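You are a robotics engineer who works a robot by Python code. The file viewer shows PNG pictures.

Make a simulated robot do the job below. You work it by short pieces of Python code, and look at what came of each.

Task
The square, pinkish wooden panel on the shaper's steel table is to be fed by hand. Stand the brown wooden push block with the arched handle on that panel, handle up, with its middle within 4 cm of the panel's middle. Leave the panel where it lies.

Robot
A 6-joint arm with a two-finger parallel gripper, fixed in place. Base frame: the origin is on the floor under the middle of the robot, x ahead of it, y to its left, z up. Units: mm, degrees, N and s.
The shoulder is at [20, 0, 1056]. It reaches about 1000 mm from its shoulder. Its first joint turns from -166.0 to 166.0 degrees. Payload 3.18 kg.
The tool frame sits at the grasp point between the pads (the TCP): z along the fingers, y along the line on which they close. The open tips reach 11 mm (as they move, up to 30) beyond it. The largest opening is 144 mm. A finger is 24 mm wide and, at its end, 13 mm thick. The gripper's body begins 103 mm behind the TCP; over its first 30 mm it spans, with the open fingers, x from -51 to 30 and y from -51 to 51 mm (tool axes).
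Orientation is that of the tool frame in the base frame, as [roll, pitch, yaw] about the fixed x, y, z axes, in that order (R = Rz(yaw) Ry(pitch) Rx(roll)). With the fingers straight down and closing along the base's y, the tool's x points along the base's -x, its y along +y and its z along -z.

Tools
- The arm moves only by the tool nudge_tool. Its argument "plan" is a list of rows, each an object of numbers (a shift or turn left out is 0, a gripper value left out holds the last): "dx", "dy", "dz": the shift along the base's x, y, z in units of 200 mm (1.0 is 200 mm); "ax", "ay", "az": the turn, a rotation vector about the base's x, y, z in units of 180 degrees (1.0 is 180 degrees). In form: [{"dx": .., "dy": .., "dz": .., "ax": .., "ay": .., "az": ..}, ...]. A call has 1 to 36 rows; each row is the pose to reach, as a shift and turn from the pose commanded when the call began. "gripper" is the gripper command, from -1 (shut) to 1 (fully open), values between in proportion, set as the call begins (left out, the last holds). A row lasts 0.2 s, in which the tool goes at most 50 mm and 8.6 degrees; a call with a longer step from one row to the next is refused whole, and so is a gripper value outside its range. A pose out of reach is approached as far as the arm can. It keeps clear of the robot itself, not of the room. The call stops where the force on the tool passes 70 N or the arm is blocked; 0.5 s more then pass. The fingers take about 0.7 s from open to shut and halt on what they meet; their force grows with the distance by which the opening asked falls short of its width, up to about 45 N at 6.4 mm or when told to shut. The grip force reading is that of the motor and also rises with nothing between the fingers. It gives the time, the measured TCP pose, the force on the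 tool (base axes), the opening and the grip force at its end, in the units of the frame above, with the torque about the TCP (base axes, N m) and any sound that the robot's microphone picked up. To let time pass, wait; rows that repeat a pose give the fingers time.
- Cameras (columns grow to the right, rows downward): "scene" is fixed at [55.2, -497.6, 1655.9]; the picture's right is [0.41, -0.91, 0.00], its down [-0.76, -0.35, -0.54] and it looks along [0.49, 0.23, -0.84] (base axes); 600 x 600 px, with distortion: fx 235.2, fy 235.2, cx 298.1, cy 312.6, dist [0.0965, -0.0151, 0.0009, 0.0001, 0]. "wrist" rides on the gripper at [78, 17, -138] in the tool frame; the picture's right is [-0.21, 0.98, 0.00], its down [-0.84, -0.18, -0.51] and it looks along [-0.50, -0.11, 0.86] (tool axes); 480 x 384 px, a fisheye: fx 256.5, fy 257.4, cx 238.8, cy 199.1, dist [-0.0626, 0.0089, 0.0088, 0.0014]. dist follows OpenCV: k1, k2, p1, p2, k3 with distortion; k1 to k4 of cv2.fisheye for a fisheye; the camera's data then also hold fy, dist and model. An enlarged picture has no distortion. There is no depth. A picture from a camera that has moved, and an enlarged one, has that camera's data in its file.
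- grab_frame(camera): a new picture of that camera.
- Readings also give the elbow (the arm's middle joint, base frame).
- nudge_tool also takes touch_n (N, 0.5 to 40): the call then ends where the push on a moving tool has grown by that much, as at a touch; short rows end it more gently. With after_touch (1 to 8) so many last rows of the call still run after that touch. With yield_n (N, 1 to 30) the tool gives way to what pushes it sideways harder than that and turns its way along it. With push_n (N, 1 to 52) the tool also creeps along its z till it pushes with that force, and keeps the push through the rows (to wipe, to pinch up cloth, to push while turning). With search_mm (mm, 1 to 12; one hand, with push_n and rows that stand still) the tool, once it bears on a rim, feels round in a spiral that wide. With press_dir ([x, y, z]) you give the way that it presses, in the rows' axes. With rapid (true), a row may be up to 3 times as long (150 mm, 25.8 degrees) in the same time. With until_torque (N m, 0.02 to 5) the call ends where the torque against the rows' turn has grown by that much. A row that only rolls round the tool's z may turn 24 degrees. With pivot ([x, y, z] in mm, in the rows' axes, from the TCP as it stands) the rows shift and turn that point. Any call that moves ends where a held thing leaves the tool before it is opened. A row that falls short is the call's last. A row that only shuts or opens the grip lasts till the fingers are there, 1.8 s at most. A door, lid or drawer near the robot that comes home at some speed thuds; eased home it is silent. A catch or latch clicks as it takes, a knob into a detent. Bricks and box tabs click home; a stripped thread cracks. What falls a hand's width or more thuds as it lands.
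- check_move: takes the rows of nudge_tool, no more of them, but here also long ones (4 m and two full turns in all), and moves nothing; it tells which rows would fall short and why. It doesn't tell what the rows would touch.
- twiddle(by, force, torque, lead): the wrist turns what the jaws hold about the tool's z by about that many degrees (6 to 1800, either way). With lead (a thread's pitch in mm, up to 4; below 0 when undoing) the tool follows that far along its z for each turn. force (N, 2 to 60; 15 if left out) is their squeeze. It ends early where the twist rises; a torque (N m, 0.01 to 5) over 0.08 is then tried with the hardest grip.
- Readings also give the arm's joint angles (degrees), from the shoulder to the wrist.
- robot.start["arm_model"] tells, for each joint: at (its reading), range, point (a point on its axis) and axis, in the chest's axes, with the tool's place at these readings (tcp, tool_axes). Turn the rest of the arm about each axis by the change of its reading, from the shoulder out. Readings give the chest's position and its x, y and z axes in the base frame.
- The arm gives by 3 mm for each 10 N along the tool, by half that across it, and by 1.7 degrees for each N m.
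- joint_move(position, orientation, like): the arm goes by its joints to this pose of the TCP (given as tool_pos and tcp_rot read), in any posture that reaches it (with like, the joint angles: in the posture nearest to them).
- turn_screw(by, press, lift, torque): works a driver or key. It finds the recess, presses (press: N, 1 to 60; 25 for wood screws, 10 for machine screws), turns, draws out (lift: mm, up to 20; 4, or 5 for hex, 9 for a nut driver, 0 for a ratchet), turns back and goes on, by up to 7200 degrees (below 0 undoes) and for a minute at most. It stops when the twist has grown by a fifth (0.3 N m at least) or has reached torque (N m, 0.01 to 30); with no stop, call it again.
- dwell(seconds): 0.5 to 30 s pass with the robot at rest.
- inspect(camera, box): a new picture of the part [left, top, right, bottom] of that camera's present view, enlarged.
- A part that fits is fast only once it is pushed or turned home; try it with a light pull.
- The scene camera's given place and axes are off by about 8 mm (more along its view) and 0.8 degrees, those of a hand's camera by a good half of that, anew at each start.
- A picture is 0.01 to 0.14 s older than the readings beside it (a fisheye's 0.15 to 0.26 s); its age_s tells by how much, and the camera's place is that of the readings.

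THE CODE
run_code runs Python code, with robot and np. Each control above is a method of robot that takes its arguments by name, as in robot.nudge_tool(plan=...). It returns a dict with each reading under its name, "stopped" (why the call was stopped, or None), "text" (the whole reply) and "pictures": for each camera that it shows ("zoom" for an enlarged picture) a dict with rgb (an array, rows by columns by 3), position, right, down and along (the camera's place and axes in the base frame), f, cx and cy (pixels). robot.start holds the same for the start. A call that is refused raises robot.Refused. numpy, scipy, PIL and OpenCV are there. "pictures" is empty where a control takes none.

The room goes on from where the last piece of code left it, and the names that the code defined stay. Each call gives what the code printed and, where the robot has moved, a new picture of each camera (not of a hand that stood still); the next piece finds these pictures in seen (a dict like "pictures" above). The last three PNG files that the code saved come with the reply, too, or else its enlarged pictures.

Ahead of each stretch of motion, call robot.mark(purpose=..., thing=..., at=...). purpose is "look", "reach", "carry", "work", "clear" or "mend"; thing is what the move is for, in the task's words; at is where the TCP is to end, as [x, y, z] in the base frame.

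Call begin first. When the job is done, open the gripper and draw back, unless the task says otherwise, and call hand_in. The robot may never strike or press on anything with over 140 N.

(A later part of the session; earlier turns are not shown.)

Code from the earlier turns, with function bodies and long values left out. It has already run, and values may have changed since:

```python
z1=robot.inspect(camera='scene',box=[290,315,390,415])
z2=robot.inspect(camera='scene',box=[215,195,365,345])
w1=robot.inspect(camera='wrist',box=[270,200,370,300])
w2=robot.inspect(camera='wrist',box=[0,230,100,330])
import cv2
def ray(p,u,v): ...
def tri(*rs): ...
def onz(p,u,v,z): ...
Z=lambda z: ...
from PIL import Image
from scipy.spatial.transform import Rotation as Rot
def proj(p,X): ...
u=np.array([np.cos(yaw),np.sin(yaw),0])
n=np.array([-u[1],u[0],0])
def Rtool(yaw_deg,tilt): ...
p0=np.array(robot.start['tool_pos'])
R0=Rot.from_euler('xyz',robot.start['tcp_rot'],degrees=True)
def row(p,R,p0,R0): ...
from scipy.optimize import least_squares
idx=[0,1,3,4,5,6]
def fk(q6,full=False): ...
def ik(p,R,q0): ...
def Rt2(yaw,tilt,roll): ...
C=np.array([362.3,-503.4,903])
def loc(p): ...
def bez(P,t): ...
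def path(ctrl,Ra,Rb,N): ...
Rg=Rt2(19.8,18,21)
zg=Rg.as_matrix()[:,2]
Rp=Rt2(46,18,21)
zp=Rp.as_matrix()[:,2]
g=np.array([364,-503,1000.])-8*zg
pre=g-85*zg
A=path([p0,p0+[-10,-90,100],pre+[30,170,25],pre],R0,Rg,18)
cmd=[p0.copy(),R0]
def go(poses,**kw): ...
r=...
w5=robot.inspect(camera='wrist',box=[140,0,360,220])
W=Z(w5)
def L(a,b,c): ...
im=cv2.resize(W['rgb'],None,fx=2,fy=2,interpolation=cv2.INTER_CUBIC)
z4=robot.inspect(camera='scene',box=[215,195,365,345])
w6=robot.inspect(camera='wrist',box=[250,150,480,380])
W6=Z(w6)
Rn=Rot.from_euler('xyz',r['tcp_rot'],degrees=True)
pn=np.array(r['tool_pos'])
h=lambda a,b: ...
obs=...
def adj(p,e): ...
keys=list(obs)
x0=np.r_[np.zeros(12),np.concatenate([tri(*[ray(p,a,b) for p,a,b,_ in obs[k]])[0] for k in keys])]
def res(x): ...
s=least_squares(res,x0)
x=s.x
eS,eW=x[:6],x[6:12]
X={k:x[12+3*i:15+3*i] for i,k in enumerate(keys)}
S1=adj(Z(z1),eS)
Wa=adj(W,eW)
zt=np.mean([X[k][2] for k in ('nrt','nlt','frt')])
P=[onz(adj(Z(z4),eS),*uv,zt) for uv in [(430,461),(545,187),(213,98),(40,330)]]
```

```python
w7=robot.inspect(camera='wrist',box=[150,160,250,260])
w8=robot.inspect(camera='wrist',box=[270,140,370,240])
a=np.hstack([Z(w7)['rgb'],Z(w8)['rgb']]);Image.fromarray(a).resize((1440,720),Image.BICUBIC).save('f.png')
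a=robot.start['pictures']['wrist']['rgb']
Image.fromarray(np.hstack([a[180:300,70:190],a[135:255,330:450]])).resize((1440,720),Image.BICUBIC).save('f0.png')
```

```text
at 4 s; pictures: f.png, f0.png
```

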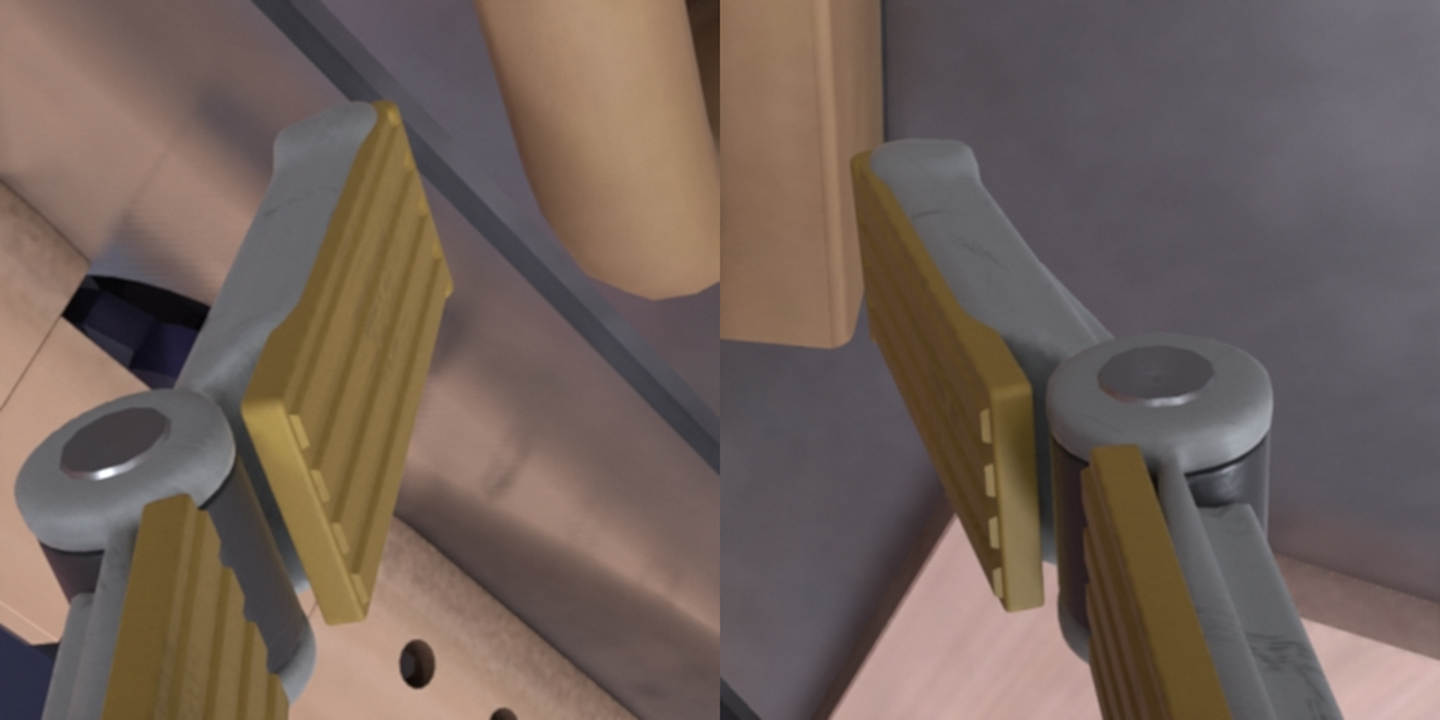

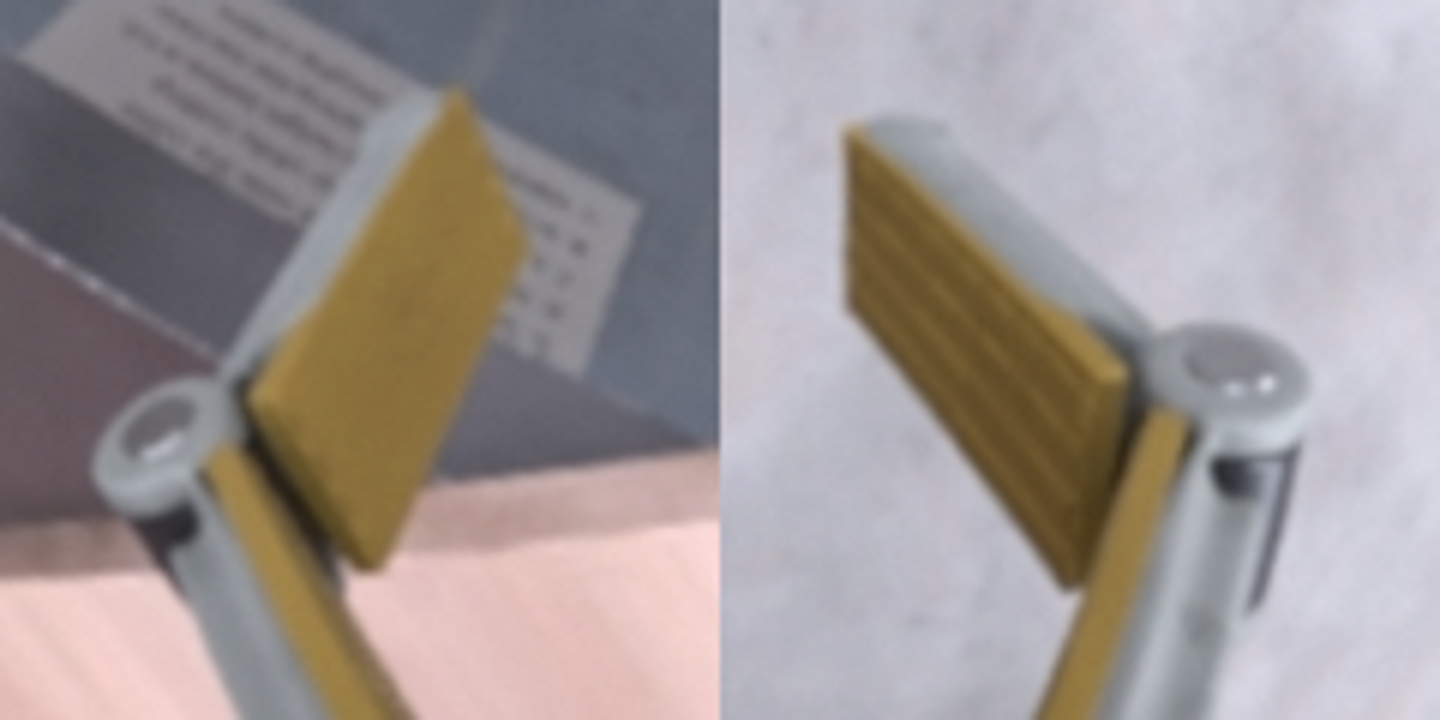

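```python
W0=robot.start['pictures']['wrist']
k1=lambda a,b:((a%720+.5)/1.5-.5,(b+.5)/1.5-.5)
kl=lambda a,b:(70+(a+.5)/6-.5,180+(b+.5)/6-.5)
kr=lambda a,b:(330+(a-720+.5)/6-.5,135+(b+.5)/6-.5)
# picture,(u,v),xsign,ysign,tip?,state
F=[(Z(w7),k1(396,101),1,-1,1,1),(Z(w7),k1(453,288),-1,-1,1,1),(Z(w7),k1(283,403),1,-1,0,1),(Z(w7),k1(367,620),-1,-1,0,1),
(Z(w8),k1(850,157),1,1,1,1),(Z(w8),k1(869,335),-1,1,1,1),(Z(w8),k1(990,390),1,1,0,1),(Z(w8),k1(1004,611),-1,1,0,1),
(W0,kl(465,88),1,-1,1,0),(W0,kl(533,243),-1,-1,1,0),(W0,kl(270,410),1,-1,0,0),(W0,kl(382,572),-1,-1,0,0),
(W0,kr(843,126),1,1,1,0),(W0,kr(843,303),-1,1,1,0),(W0,kr(1102,380),1,1,0,0),(W0,kr(1064,594),-1,1,0,0)]
st={0:(p0,R0,143.8),1:(pn,Rn,64.4)}
def res2(x):
    o=list(res(x[:-7]));hw,zt0,zt1,ln,dw0,dw1,xo=x[-7:]
    for p,uv,xs,ys,tip,k in F:
        pp,RR,wd=st[k];zz=(zt0,zt1)[k]-(0 if tip else ln)
        o+=list((proj(adj(p,x[6:12]),pp+RR.apply([xs*hw+xo,ys*(wd/2+(dw0,dw1)[k]),zz]))[0]-uv)/(1.0,3.0)[k])
    o+=[(hw-12)/1,(zt0-11)/1,dw0/1,dw1/1,xo/1]
    return np.array(o)
s2=least_squares(res2,np.r_[s.x,12,11,27,45,0,0,0]);x=s2.x
print(x[:12].round(2),x[-7:].round(1),np.abs(s2.fun).max(),s2.cost)
eS,eW=x[:6],x[6:12]
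X={k:x[12+3*i:15+3*i] for i,k in enumerate(keys)}
for k in keys:print(k,X[k].round(1),loc(X[k]))
S1=adj(Z(z1),eS);Wa=adj(W,eW)
for hh in (990,1000,1010,1020):
    print(hh,[loc(onz(S1,*uv,hh)) for uv in [(325.7,180),(326.3,240),(326.3,296.7)]],[loc(onz(Wa,*h(*uv),hh)) for uv in [(402,810),(384,735),(369,655)]])
zt=np.mean([X[k][2] for k in ('nrt','nlt','frt')])
P=[onz(adj(Z(z4),eS),*uv,zt) for uv in [(430,461),(545,187),(213,98),(40,330)]]
print(P,[round(np.linalg.norm(P[i]-P[i-1])) for i in range(4)],np.mean(P,0))
```

```text
[ 8.04  1.01 -0.38 -0.21  0.21  0.62 -6.7   3.15 -1.13  0.82 -0.18 -0.19] [11.2 10.9 26.3 57.3  0.5  0.1 -0.1] 2.7174879711504163 35.095243758055545
nrt [ 533.1 -392.1  918.1] [198.4  46.9  15.1]
nrb [ 531.7 -391.9  901.4] [197.2  47.5  -1.6]
nlt [525.3  30.1 915.7] [334.1 446.7  12.7]
nlb [525.   30.8 897.5] [334.  447.5  -5.5]
frt [ 943.7 -378.7  909.7] [589.3 -79.6   6.7]
bfl [ 446.2 -441.7  902.2] [99.9 29.6 -0.8]
bnl [ 247.8 -510.2  908.5] [-110.    32.4    5.5]
bnr [ 274.7 -585.1  904.6] [-110.1  -47.2    1.6]
ber [ 292.8 -577.3  961.7] [-90.4 -46.   58.7]
bel [ 270.5 -505.5  953.3] [-87.1  29.1  50.3]
bft [ 441.9 -444.   958.4] [95.  28.9 55.4]
990 [array([ 32.5, -15.2,  87. ]), array([ -0.3, -14.4,  87. ]), array([-29.9, -13.4,  87. ])] [array([ 45.3, -28.2,  87. ]), array([  9.3, -26.6,  87. ]), array([-22.3, -23.8,  87. ])]
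1000 [array([ 27.7, -13.5,  97. ]), array([ -4.7, -12.7,  97. ]), array([-33.7, -11.7,  97. ])] [array([ 35.5, -22.5,  97. ]), array([  1.3, -21.1,  97. ]), array([-28.6, -18.4,  97. ])]
1010 [array([ 22.8, -11.7, 107. ]), array([ -8.9, -10.9, 107. ]), array([-37.6, -10. , 107. ])] [array([ 25.5, -16.9, 107. ]), array([ -6.7, -15.6, 107. ]), array([-35., -13., 107.])]
1020 [array([ 18. ,  -9.9, 117. ]), array([-13.3,  -9.1, 117. ]), array([-41.4,  -8.2, 117. ])] [array([ 15.6, -11.3, 117. ]), array([-14.8, -10. , 117. ]), array([-41.3,  -7.7, 117. ])]
[array([ 535.7, -391.5,  914.5]), array([ 938.1, -379.5,  914.5]), array([928.7,  42.5, 914.5]), array([524.8,  29.4, 914.5])] [421, 403, 422, 404] [ 731.825 -174.775  914.5  ]
at 4 s; pictures: none, as the robot has not moved
```

```python
def res3(x):
    o=list(res2(x));X={k:x[12+3*i:15+3*i] for i,k in enumerate(keys)}
    for grp in (('nrb','nlb','bfl','bnl','bnr'),('nrt','nlt','frt'),('ber','bel','bft')):
        zs=np.array([X[k][2] for k in grp]);o+=list((zs-zs.mean())/.7)
    return np.array(o)
s3=least_squares(res3,s2.x);x=s3.x
print(x[:12].round(2),x[-7:].round(1),np.abs(s3.fun).max(),s3.cost)
eS,eW=x[:6],x[6:12]
X={k:x[12+3*i:15+3*i] for i,k in enumerate(keys)}
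for k in keys:print(k,X[k].round(1),loc(X[k]))
S1=adj(Z(z1),eS);Wa=adj(W,eW)
for hh in (1000,1010,1020):
    print(hh,[loc(onz(S1,*uv,hh)) for uv in [(325.7,180),(326.3,240),(326.3,296.7)]],[loc(onz(Wa,*h(*uv),hh)) for uv in [(402,810),(384,735),(369,655)]])
zt=np.mean([X[k][2] for k in ('nrt','nlt','frt')])
P=[onz(adj(Z(z4),eS),*uv,zt) for uv in [(430,461),(545,187),(213,98),(40,330)]]
print(P,[round(np.linalg.norm(P[i]-P[i-1])) for i in range(4)],np.mean(P,0))
Cb=(X['bfl']+X['bnr'])/2;d=X['bfl']-X['bnl'];print(Cb,loc(Cb),np.degrees(np.arctan2(d[1],d[0])))
```

```text
[ 8.39 -0.63 -1.91 -0.28  0.15  0.55 -7.08  2.86 -1.04  0.66 -0.03 -0.15] [11.3 10.8 26.1 57.1  0.5  0.1 -0.2] 2.4982846466874093 36.72300748812072
nrt [ 533.5 -391.4  918.1] [199.   47.4  15.1]
nrb [ 532.1 -391.2  901.3] [197.8  48.1  -1.7]
nlt [523.8  29.7 918.1] [332.5 446.9  15.1]
nlb [522.6  30.1 901.2] [331.5 447.7  -1.8]
frt [ 934.3 -378.8  918. ] [580.4 -76.5  15. ]
bfl [ 446.9 -441.3  901.5] [100.6  29.8  -1.5]
bnl [ 249.6 -510.5  901.4] [-108.4   31.5   -1.6]
bnr [ 276.1 -585.6  901.4] [-109.   -48.2   -1.6]
ber [ 294.3 -577.8  959.1] [-89.2 -46.9  56.1]
bel [ 269.2 -505.1  959. ] [-88.2  30.   56. ]
bft [ 442.1 -443.5  959. ] [95.4 29.3 56. ]
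1000 [array([ 28.3, -13.4,  97. ]), array([ -3.9, -12.7,  97. ]), array([-33.1, -11.8,  97. ])] [array([ 36.1, -22.3,  97. ]), array([  1.8, -20.9,  97. ]), array([-28.1, -18.2,  97. ])]
1010 [array([ 23.5, -11.7, 107. ]), array([ -8.3, -10.9, 107. ]), array([-37. , -10.1, 107. ])] [array([ 26.1, -16.7, 107. ]), array([ -6.2, -15.4, 107. ]), array([-34.5, -12.9, 107. ])]
1020 [array([ 18.7,  -9.9, 117. ]), array([-12.6,  -9.2, 117. ]), array([-40.8,  -8.4, 117. ])] [array([ 16.1, -11.2, 117. ]), array([-14.3,  -9.9, 117. ]), array([-41. ,  -7.6, 117. ])]
[array([ 533.9, -391.3,  918. ]), array([ 934.6, -378.8,  918. ]), array([924.4,  41.7, 918. ]), array([522.3,  28.3, 918. ])] [420, 401, 421, 402] [ 728.8   -175.025  918.   ]
[ 361.48576352 -513.46165626  901.46035117] [-4.2 -9.2 -1.5] 19.32715007387511
at 4 s; pictures: none, as the robot has not moved
```

```python
Pc=np.mean(P,0)
H=L(-3,-9.5,115);g=H-2*zg
robot.mark(purpose='reach',thing='brown wooden push block',at=[float(v) for v in g])
r=go(path([pre,g-50*zg,g],Rg,Rg,6))
if not r['stopped'] and np.linalg.norm(r['ft_force'])<5:
    r=go([(g,Rg)],gripper=-1)
```

```text
time_s: 5.7
tool_pos: [361.1, -513.3, 1018.3]
tcp_rot: [-157.9, 17.0, -153.5]
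ft_force: [-0.6, 0.3, 0.0]
torque: [-0.02, -0.01, 0.01]
gripper_width: 64.4
grip_force: 0.1
joint angles: [63.1, 25.5, 0.0, 95.3, 25.3, 39.0, -103.3]
elbow: [113.0, -183.0, 1393.7]
joints allow a turn about the tool's z of: [270.0, -70.0]
chest position: [0.9, 0.2, 1056.6]
chest axes: [[1.0, 0.0, 0.0], [0.0, 1.0, 0.0], [0.0, 0.0, 1.0]]
time_s: 6.8
tool_pos: [361.4, -513.6, 1018.1]
tcp_rot: [-158.1, 17.2, -153.7]
ft_force: [-0.6, -0.2, 1.0]
mean force: [0.11, -0.46, 0.05]
torque: [-0.06, -0.16, -0.02]
gripper_width: 25.5
grip_force: 44.2
joint angles: [63.1, 25.5, 0.0, 95.4, 25.5, 38.8, -103.2]
elbow: [113.0, -183.0, 1393.7]
joints allow a turn about the tool's z of: [270.0, -70.0]
chest position: [0.9, 0.2, 1056.6]
chest axes: [[1.0, 0.0, 0.0], [0.0, 1.0, 0.0], [0.0, 0.0, 1.0]]
at 7 s; pictures: scene, wrist
```

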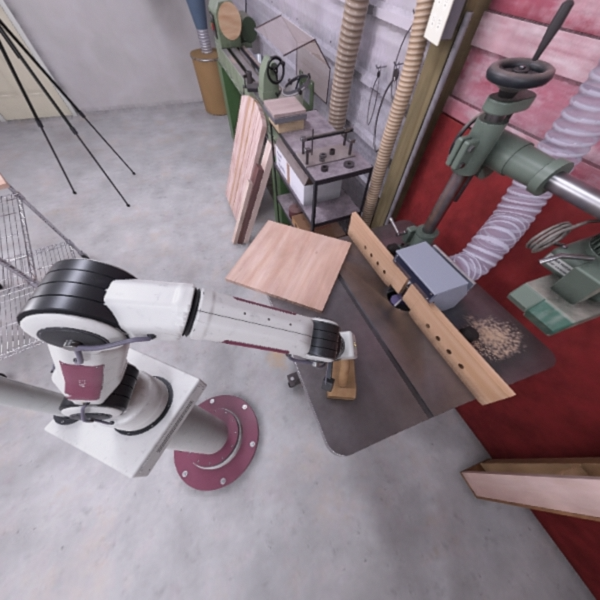

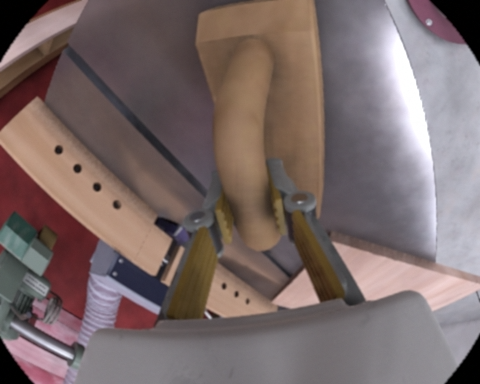

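```python
wg=seen['wrist']
w9=robot.inspect(camera='wrist',box=[130,0,390,260]);W9=adj(Z(w9),eW)
im=cv2.resize(W9['rgb'],None,fx=2,fy=2,interpolation=cv2.INTER_CUBIC)
for Y in list(X.values())+[H]:
    a=proj(W9,Y)[0]*2+.5
    if np.abs(a).max()<2000:cv2.circle(im,(int(a[0]),int(a[1])),3,(0,255,0),-1)
Image.fromarray(im).save('ov.png')
z5=robot.inspect(camera='scene',box=[290,315,390,415]);Image.fromarray(np.hstack([Z(z1)['rgb'],Z(z5)['rgb']])).save('cmp.png')
dR=Rp*Rg.inv()
tgt=Pc+[-4,-4,0]
pl=tgt+dR.apply(g-Cb);print(pl)
B=path([g,g+[0,0,105],pl+[-30,-30,70],pl+[0,0,14]],Rg,Rp,19)
q=np.array(r['joint angles'])[idx];pp=g
for p,R in B:
    q,e=ik(p,R,q);print(p.round(),q.round(),round(np.linalg.norm(p-pp)));pp=p
print(robot.check_move(plan=[row(p,R,*cmd) for p,R in B+[(pl,Rp),(pl-120*zp,Rp)]])['text'])
```

```text
[ 724.91838834 -178.36593662 1036.31542432]
[ 362. -513. 1024.] [  63.   25.   95.   25.   39. -103.] 4
[ 365. -510. 1036.] [  63.   24.   94.   24.   41. -102.] 12
[ 373. -502. 1050.] [  62.   23.   93.   23.   43. -101.] 19
[ 389. -488. 1064.] [ 60.  22.  92.  22.  44. -99.] 25
[ 410. -469. 1075.] [ 57.  21.  92.  21.  45. -96.] 30
[ 434. -447. 1083.] [ 53.  21.  92.  20.  46. -94.] 34
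[ 462. -422. 1089.] [ 49.  20.  91.  18.  46. -91.] 38
[ 491. -395. 1093.] [ 45.  21.  90.  17.  46. -88.] 40
[ 521. -367. 1095.] [ 41.  21.  89.  16.  46. -85.] 41
[ 552. -339. 1095.] [ 37.  22.  87.  14.  46. -82.] 42
[ 582. -311. 1094.] [ 33.  24.  85.  13.  46. -79.] 41
[ 612. -284. 1091.] [ 29.  26.  82.  12.  47. -77.] 40
[ 639. -259. 1087.] [ 26.  28.  79.  11.  47. -75.] 38
[ 664. -236. 1082.] [ 23.  31.  76.  10.  48. -73.] 34
[ 686. -215. 1076.] [ 21.  33.  73.  10.  48. -72.] 30
[ 703. -199. 1068.] [ 19.  35.  70.   9.  48. -71.] 25
[ 716. -187. 1060.] [ 18.  37.  69.   9.  48. -71.] 19
[ 723. -180. 1053.] [ 17.  38.  68.   9.  48. -71.] 12
[ 725. -178. 1050.] [ 17.  38.  68.   9.  48. -71.] 4
every row is in reach
at 7 s; pictures: scene, wrist, ov.png, cmp.png
```

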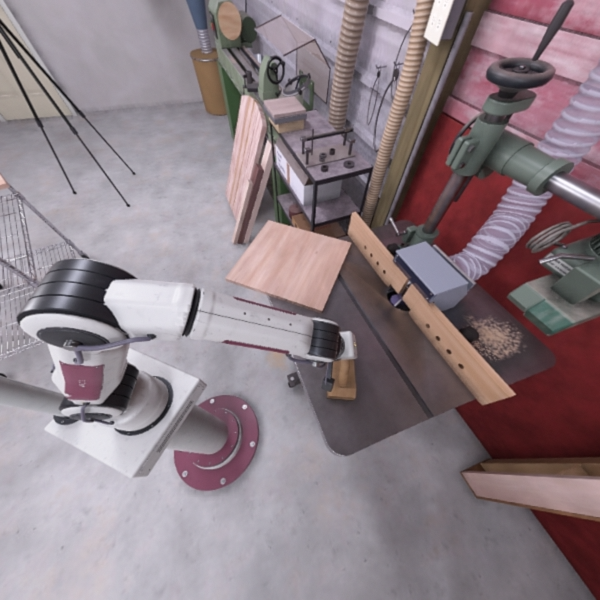

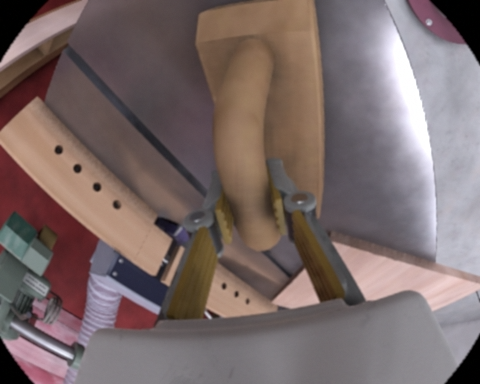

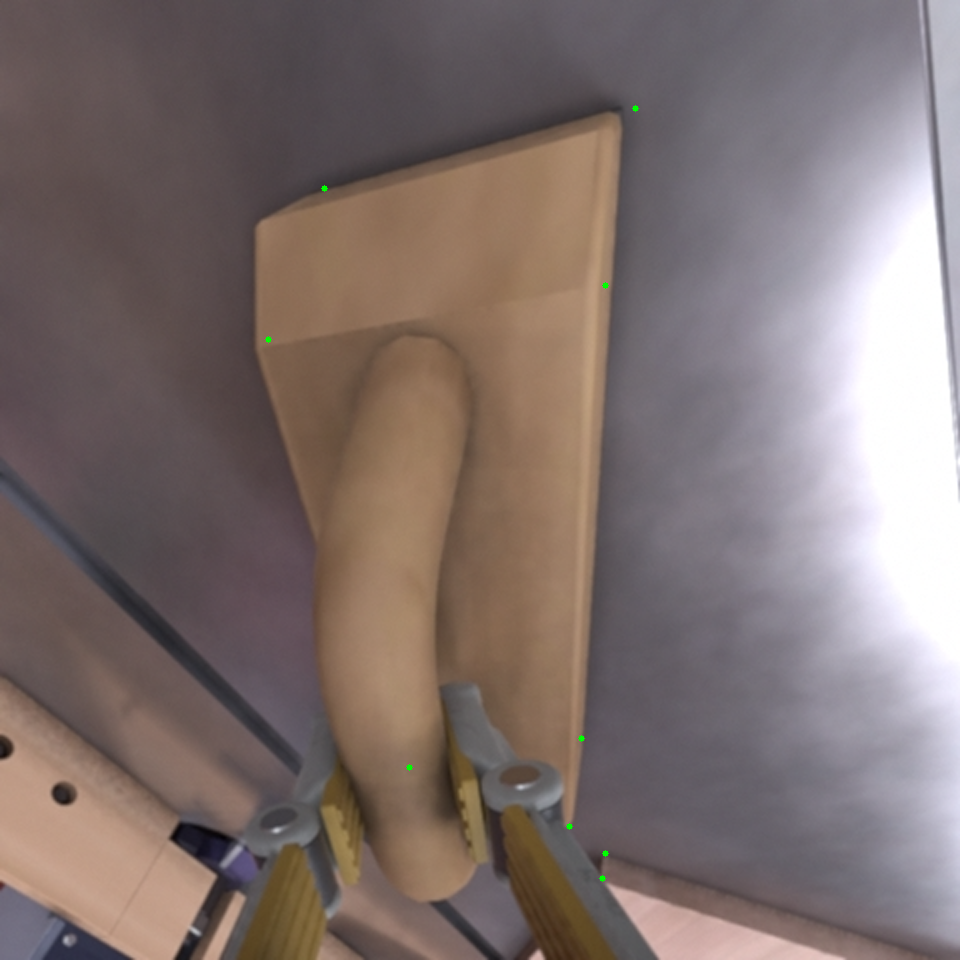

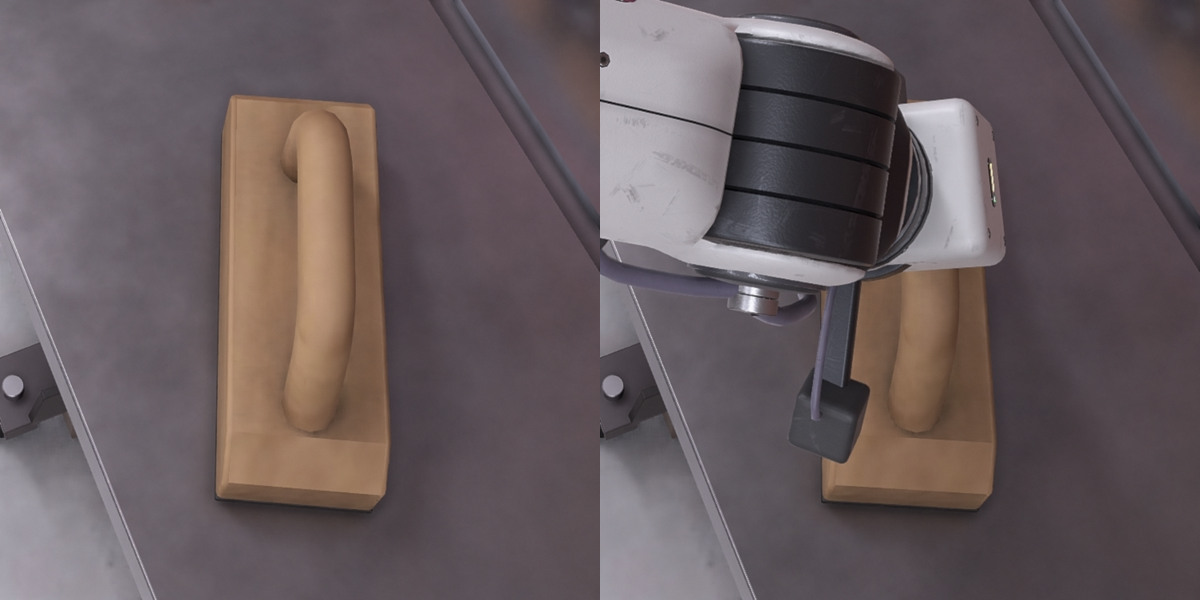

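```python
robot.mark(purpose='carry',thing='brown wooden push block',at=[float(v) for v in pl])
B=path([g,g+[0,0,105],pl+[-25,-25,75],pl+[0,0,15]],Rg,Rp,19)
r=go(B)
```

```text
time_s: 11.0
tool_pos: [726.1, -178.2, 1051.7]
tcp_rot: [-158.1, 17.1, -127.2]
ft_force: [-0.1, 0.0, -1.7]
torque: [-0.05, 0.27, 0.01]
gripper_width: 26.2
grip_force: 44.6
joint angles: [16.8, 38.2, 0.0, 67.6, 9.6, 47.9, -70.9]
elbow: [280.7, -79.7, 1340.9]
joints allow a turn about the tool's z of: [240.0, -100.0]
chest position: [0.9, 0.2, 1056.6]
chest axes: [[1.0, 0.0, 0.0], [0.0, 1.0, 0.0], [0.0, 0.0, 1.0]]
at 11 s; pictures: scene, wrist
```

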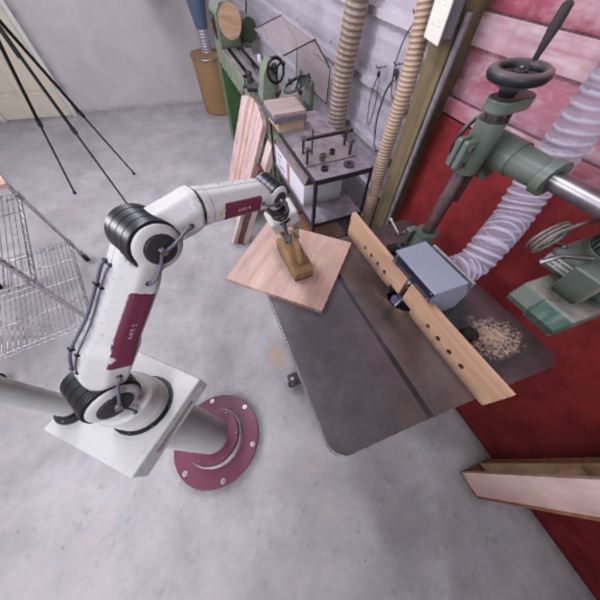

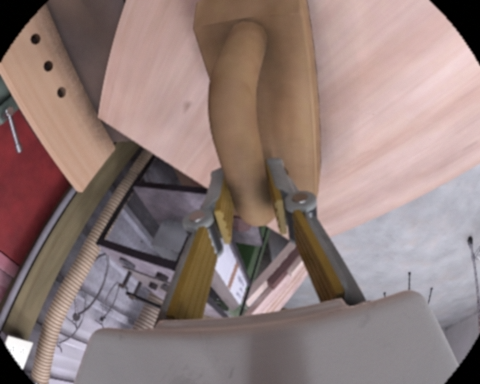

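```python
z6=robot.inspect(camera='scene',box=[245,200,345,300])
w10=robot.inspect(camera='wrist',box=[130,0,390,260]);W10=adj(Z(w10),eW)
pc=np.array(r['tool_pos']);Rc=Rot.from_euler('xyz',r['tcp_rot'],degrees=True)
pg=np.array([361.4,-513.6,1018.1]);Rgm=Rot.from_euler('xyz',[-158.1,17.2,-153.7],degrees=True)
Xb={k:pc+(Rc*Rgm.inv()).apply(X[k]-2.5*n-pg) for k in ('bfl','bnl','bnr','ber','bel','bft')}
for p,nm in ((W10,'ov.png'),(adj(Z(z6),eS),'ov2.png')):
    im=cv2.resize(p['rgb'],None,fx=2,fy=2,interpolation=cv2.INTER_CUBIC)
    for Y in Xb.values():
        a=proj(p,Y)[0]*2+.5
        cv2.circle(im,(int(a[0]),int(a[1])),3,(0,255,0),-1)
    Image.fromarray(im).save(nm)
print(Xb)
```

```text
{'bfl': array([772.02908659, -77.23248739, 934.93200616]), 'bnl': array([ 626.37411625, -227.15483295,  935.18267208]), 'bnr': array([ 683.56963559, -282.62207852,  935.18955703]), 'ber': array([ 696.43104112, -267.38353631,  992.84175224]), 'bel': array([ 641.50423467, -213.5226583 ,  992.72357268]), 'bft': array([768.80501558, -81.27699658, 992.43793167])}
at 11 s; pictures: ov.png, ov2.png
```

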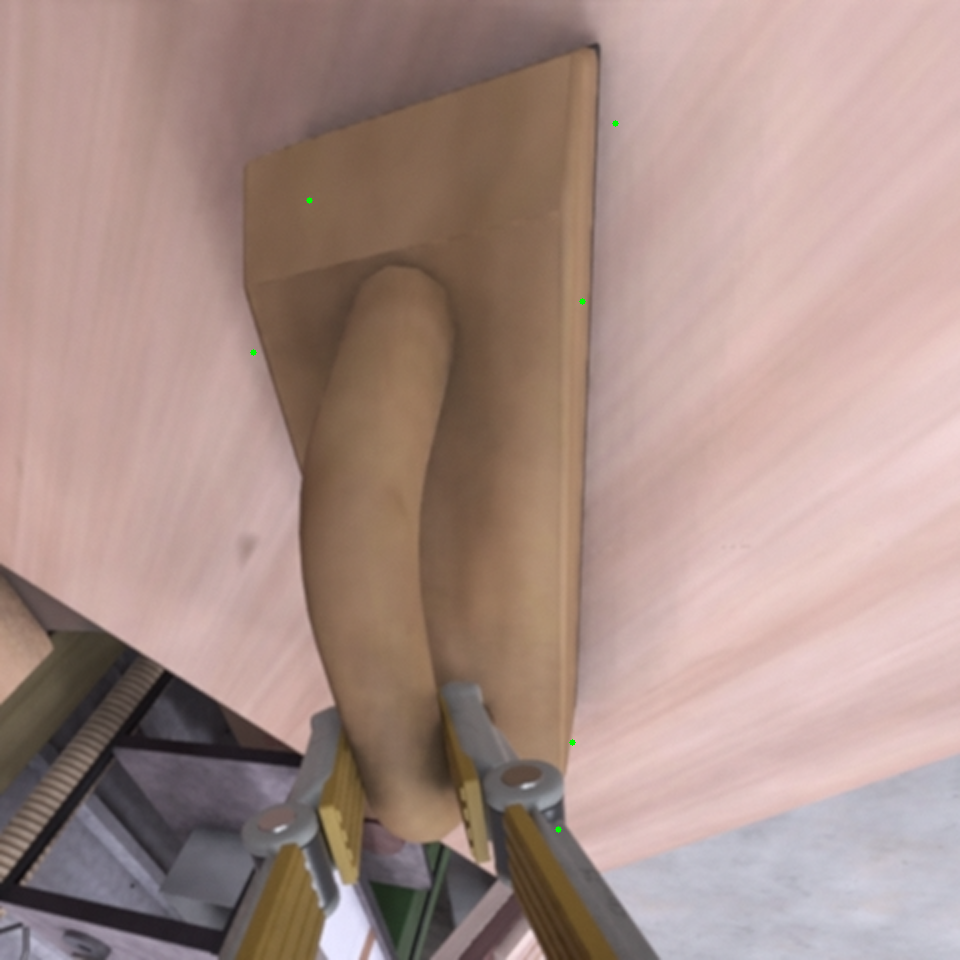

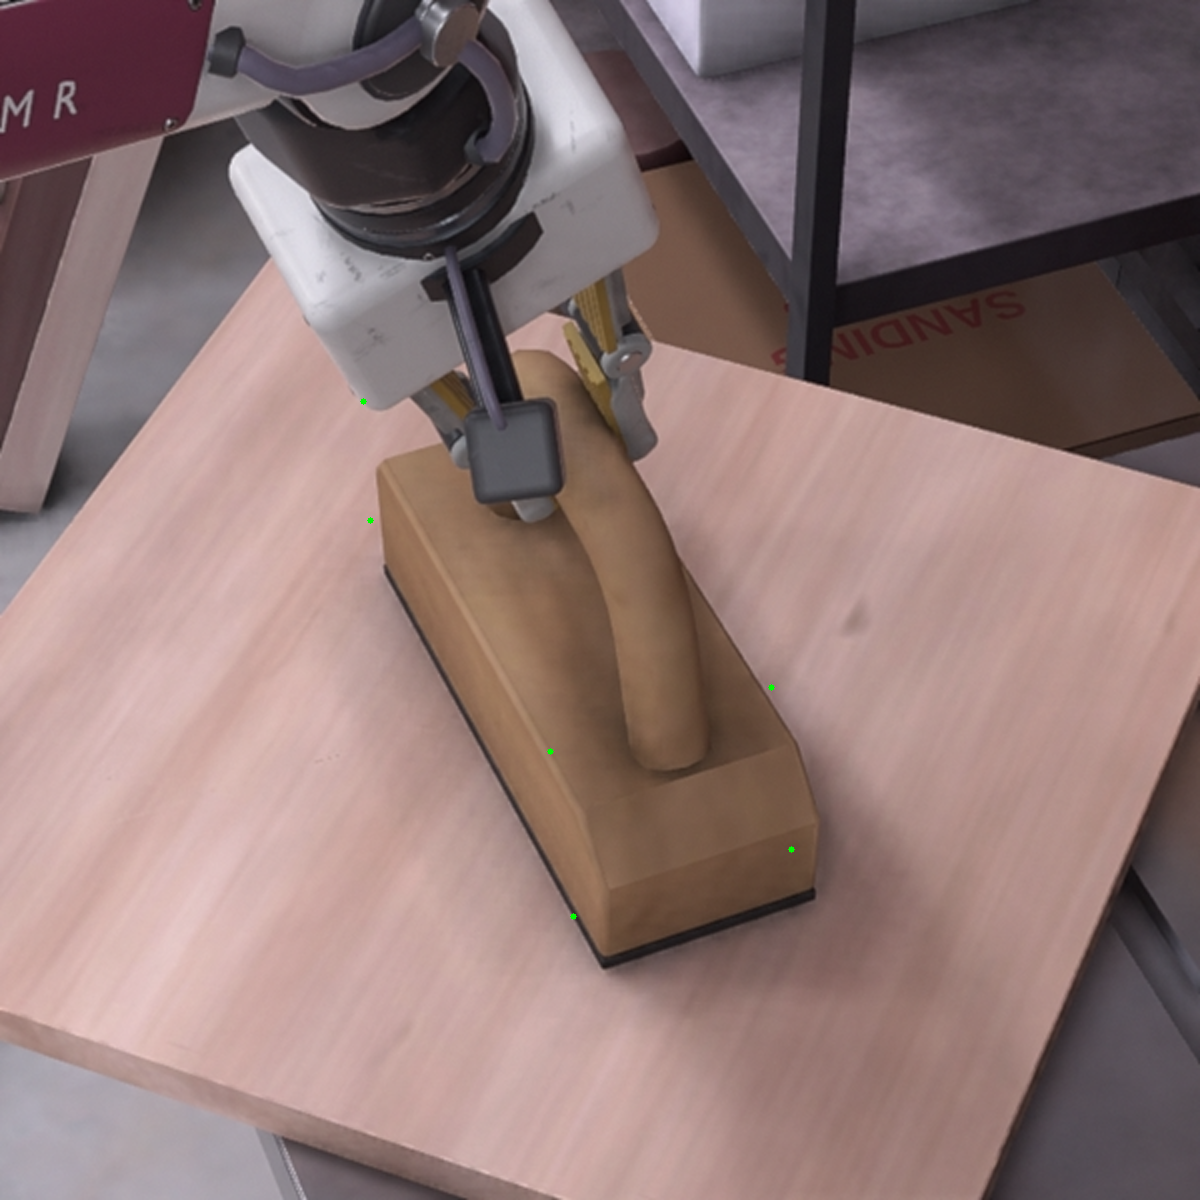

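```python
S6=adj(Z(z6),eS)
ob=[(S6,'bnl',604,968),(S6,'bnr',815,897),(S6,'bfl',384,571),(S6,'bft',381,462),(S6,'ber',795,740),(S6,'bel',584,806),(W10,'bnl',599,44),(W10,'ber',246,287),(W10,'bel',568,210)]
def fitb(ob,Xb,pc):
    def f(y):
        return np.concatenate([proj(p,pc+y[:3]+Rot.from_rotvec(np.radians(y[3:])).apply(Xb[k]-pc))[0]-h(a,b) for p,k,a,b in ob])
    s=least_squares(f,np.zeros(6));y=s.x;print(y.round(1),s.fun.round(1))
    Xn={k:pc+y[:3]+Rot.from_rotvec(np.radians(y[3:])).apply(Xb[k]-pc) for k in Xb}
    for k in Xn:print(k,Xn[k].round(1))
    print('centre',(Xn['bfl']+Xn['bnr'])/2,'panel',Pc);return Xn
Xn=fitb(ob,Xb,pc)
for k,a,b in [('bnl',604,968),('bnr',815,897),('bfl',384,571)]:print(k,onz(S6,*h(a,b),918))
print('knot',tri(ray(S6,*h(853,620)),ray(W10,*h(247,548))), onz(adj(Z(z4),eS),405,225,918))
z7=robot.inspect(camera='scene',box=[215,195,365,345]);Image.fromarray(np.hstack([Z(z4)['rgb'],Z(z7)['rgb']])).save('cmp.png')
wn=robot.grab_frame(camera='wrist');print(wn['text'])
Image.fromarray(np.hstack([wg['rgb'],r['pictures']['wrist']['rgb'] if r['pictures'] else seen['wrist']['rgb'],wn['pictures']['wrist']['rgb']])).save('cmp2.png')
```

```text
[ -5.7 -10.6 -15.5   0.2   0.3   1.6] [-0.4 -0.   0.8  0.1  0.4  1.6 -0.8 -1.6  0.7 -0.5 -1.4  0.3  0.3  0.5  0.4 -0.5 -1.  -0.3]
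bfl [763.  -86.3 919.5]
bnl [ 621.5 -240.1  920. ]
bnr [ 680.1 -294.   919.6]
ber [ 692.9 -278.6  977.2]
bel [ 636.5 -226.2  977.6]
bft [760.2 -90.6 977. ]
centre [ 721.56012475 -190.11575199  919.54940187] panel [ 728.8   -175.025  918.   ]
bnl [ 623.2 -239.5  918. ]
bnr [ 681.4 -292.9  918. ]
bfl [766.  -84.3 918. ]
knot (array([ 814.5, -254.6,  916.8]), [0.5, 0.5]) [ 813.4 -255.8  918. ]
taken
at 11 s; pictures: cmp.png, cmp2.png
```

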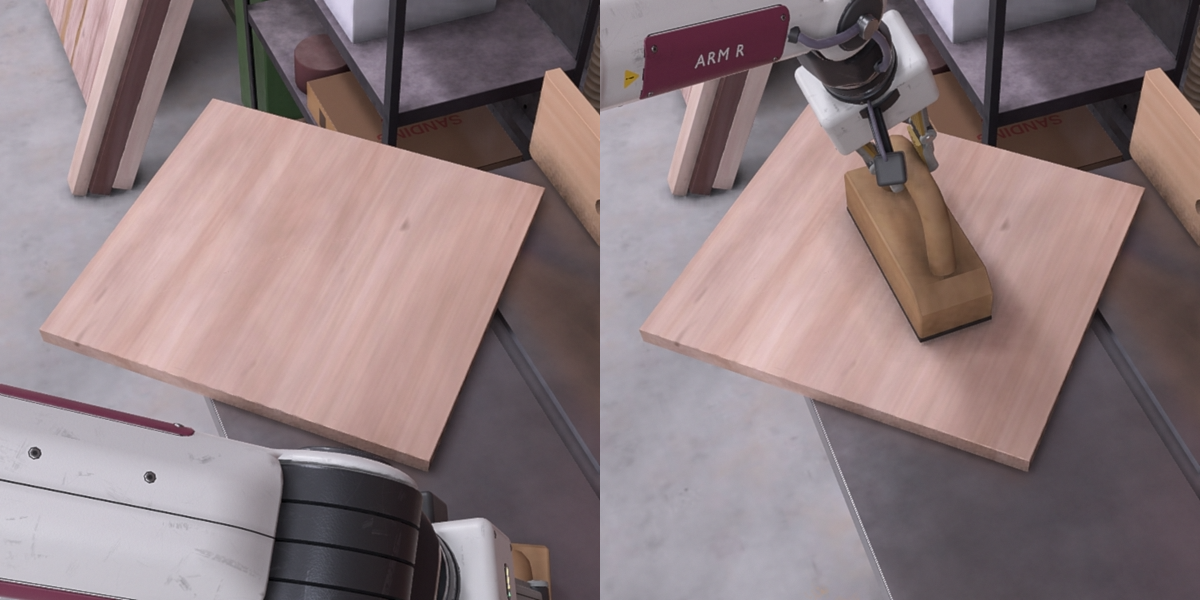

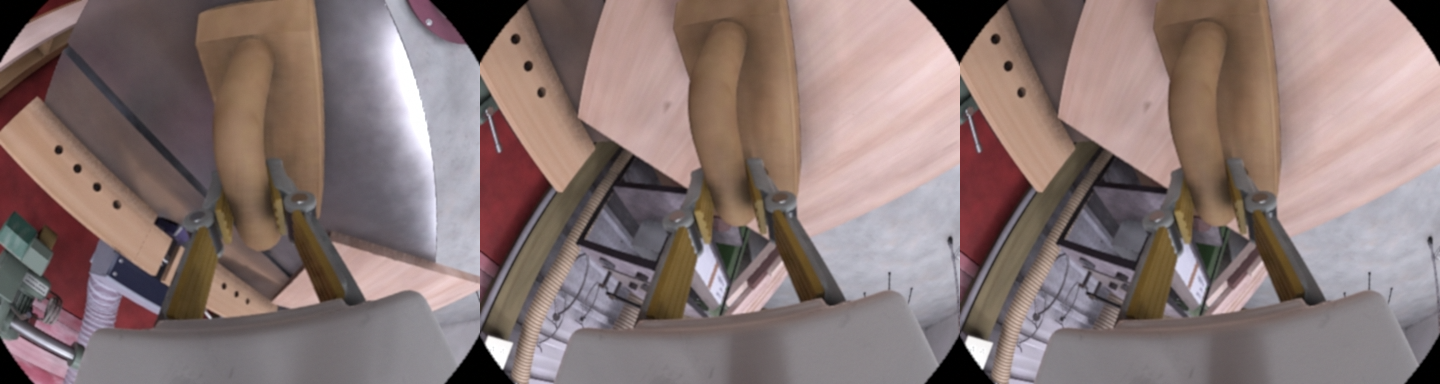

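```python
c=cmd[0].copy()
robot.mark(purpose='carry',thing='brown wooden push block',at=[float(v) for v in c-[0,0,2]])
r=go([(c-[0,0,1],Rp),(c-[0,0,2],Rp)],touch_n=3)
```

```text
time_s: 12.1
tool_pos: [726.1, -178.2, 1051.7]
tcp_rot: [-158.1, 17.1, -127.2]
ft_force: [-0.8, -0.1, -2.6]
torque: [0.07, -0.01, -0.01]
gripper_width: 26.2
grip_force: 44.6
joint angles: [16.8, 38.3, 0.0, 67.5, 9.7, 48.0, -71.0]
elbow: [281.9, -79.7, 1341.8]
joints allow a turn about the tool's z of: [240.0, -100.0]
chest position: [0.9, 0.2, 1056.6]
chest axes: [[1.0, 0.0, 0.0], [0.0, 1.0, 0.0], [0.0, 0.0, 1.0]]
stopped in row 2: the force on the tool changed by as much as was asked; the commanded pose now lies on the row's line, as far along as the tool got
at 12 s; pictures: scene, wrist
```

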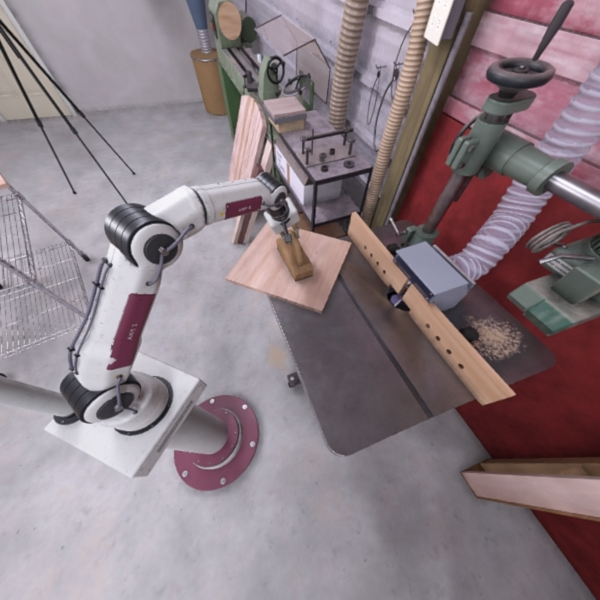

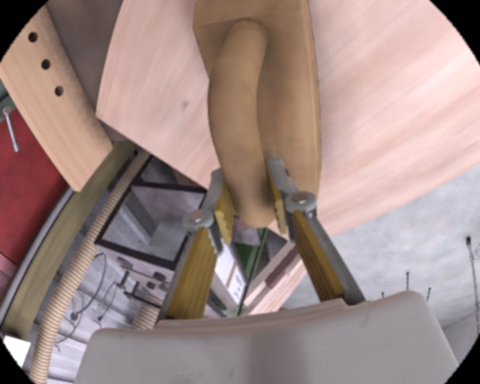

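```python
cmd[0]=c.copy()
end=c-120*zp+np.array([-45,0,-10])
D=path([c,c-80*zp,end],Rp,Rp,6)
ck=robot.check_move(plan=[row(p,R,*cmd) for p,R in D])['text'];print(ck)
if 'every row' in ck:
    robot.mark(purpose='clear',thing='brown wooden push block',at=[float(v) for v in end])
    r=go([(c,Rp)],gripper=0.1)
    if r['gripper_width']>60 and np.linalg.norm(r['ft_force'])<5:
        r=go(D)
```

```text
every row is in reach
time_s: 13.1
tool_pos: [726.3, -178.3, 1052.2]
tcp_rot: [-158.1, 17.1, -127.2]
ft_force: [0.1, -0.1, 0.7]
mean force: [-0.1, 0.0, -0.31]
torque: [-0.01, -0.02, 0.0]
gripper_width: 79.5
grip_force: 0.1
joint angles: [16.8, 38.3, 0.0, 67.4, 9.7, 48.0, -71.0]
elbow: [281.9, -79.7, 1341.8]
joints allow a turn about the tool's z of: [240.0, -100.0]
chest position: [0.9, 0.2, 1056.6]
chest axes: [[1.0, 0.0, 0.0], [0.0, 1.0, 0.0], [0.0, 0.0, 1.0]]
time_s: 14.9
tool_pos: [624.1, -177.9, 1147.1]
tcp_rot: [-157.9, 16.8, -127.4]
ft_force: [-0.4, -0.7, 0.1]
torque: [-0.01, -0.03, 0.0]
gripper_width: 79.5
grip_force: 0.0
joint angles: [19.8, 20.7, 0.0, 80.5, 10.3, 53.0, -73.4]
elbow: [186.2, -59.0, 1411.2]
joints allow a turn about the tool's z of: [240.0, -100.0]
chest position: [0.9, 0.2, 1056.6]
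chest axes: [[1.0, 0.0, 0.0], [0.0, 1.0, 0.0], [0.0, 0.0, 1.0]]
at 15 s; pictures: scene, wrist
```

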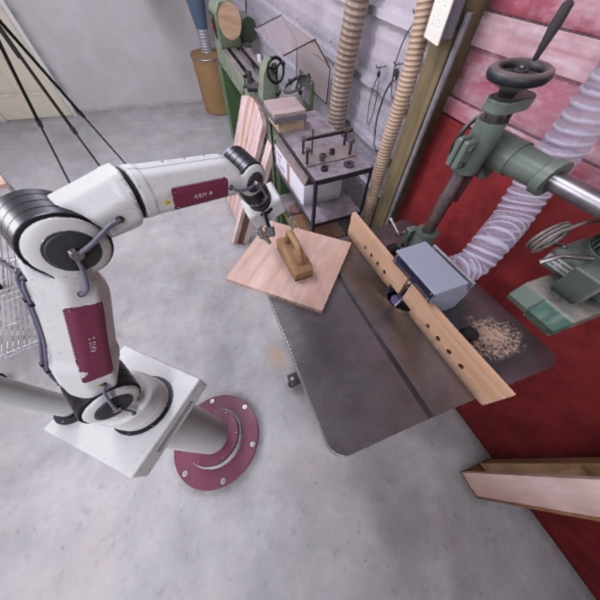

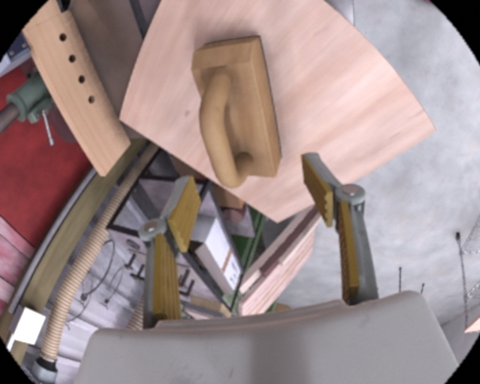

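```python
z8=robot.inspect(camera='scene',box=[215,195,365,345]);S8=adj(Z(z8),eS)
im=cv2.resize(S8['rgb'],None,fx=2,fy=2,interpolation=cv2.INTER_CUBIC)
for Y in list(Xn.values())+P:
    a=proj(S8,Y)[0]*2+.5;cv2.circle(im,(int(a[0]),int(a[1])),3,(0,255,0),-1)
Image.fromarray(im).save('fin.png')
Wf=adj(seen['wrist'],eW)
print([onz(Wf,*uv,918) for uv in [(120,119),(277,222),(436,130)]],P)
```

```text
[array([ 929.2, -380.1,  918. ]), array([917.5,  34.5, 918. ]), array([520.6,  29.2, 918. ])] [array([ 533.9, -391.3,  918. ]), array([ 934.6, -378.8,  918. ]), array([924.4,  41.7, 918. ]), array([522.3,  28.3, 918. ])]
at 15 s; pictures: fin.png
```

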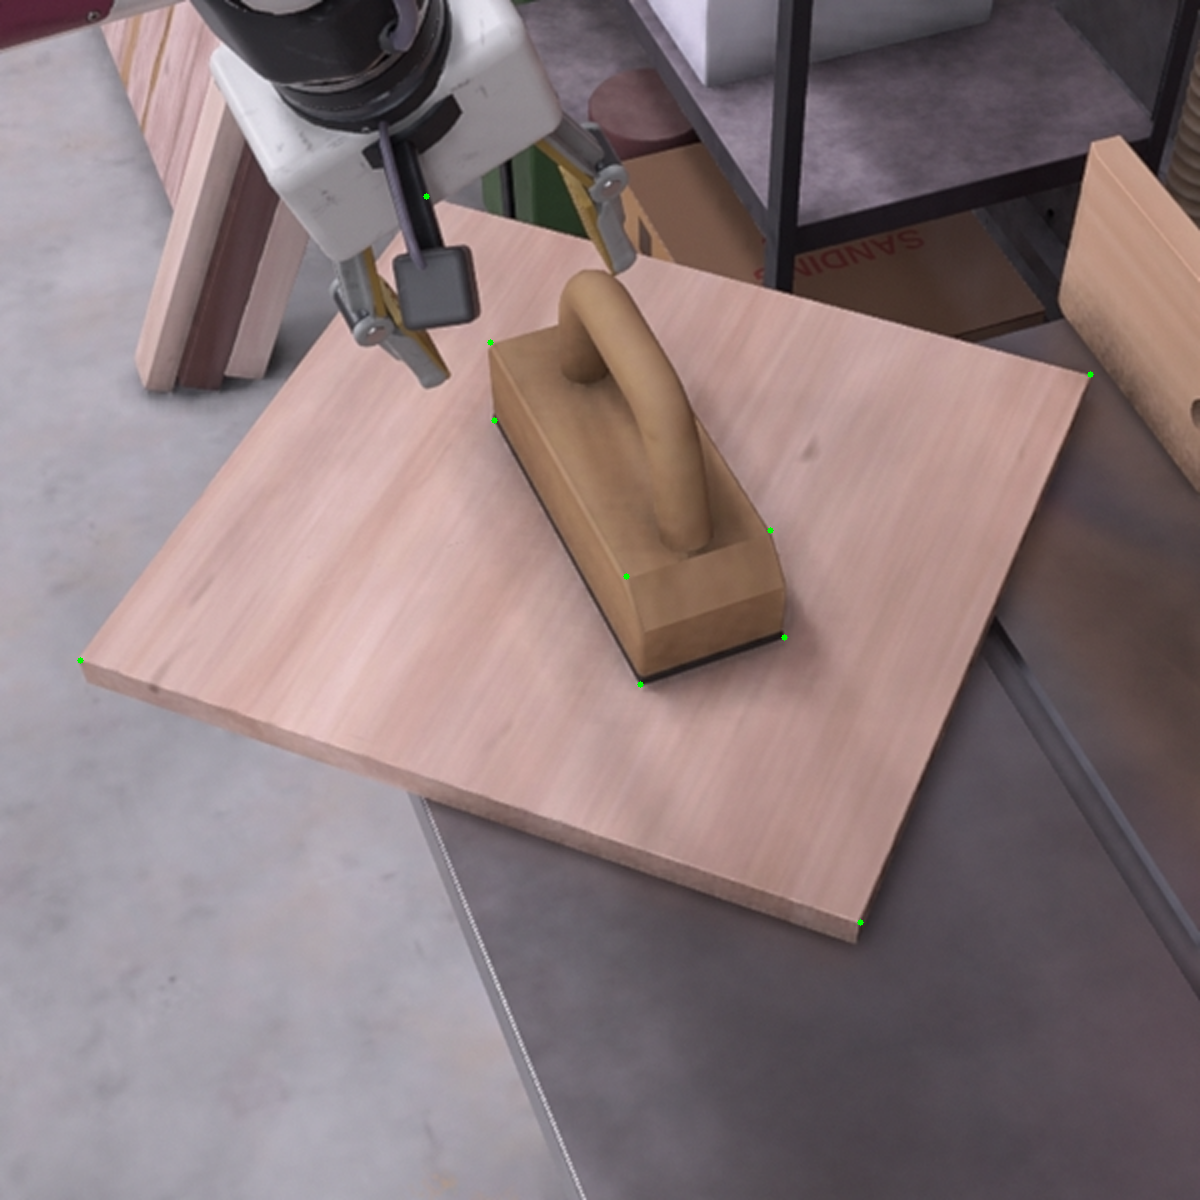

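Request:
hand_in()

```text
Handed in.
```

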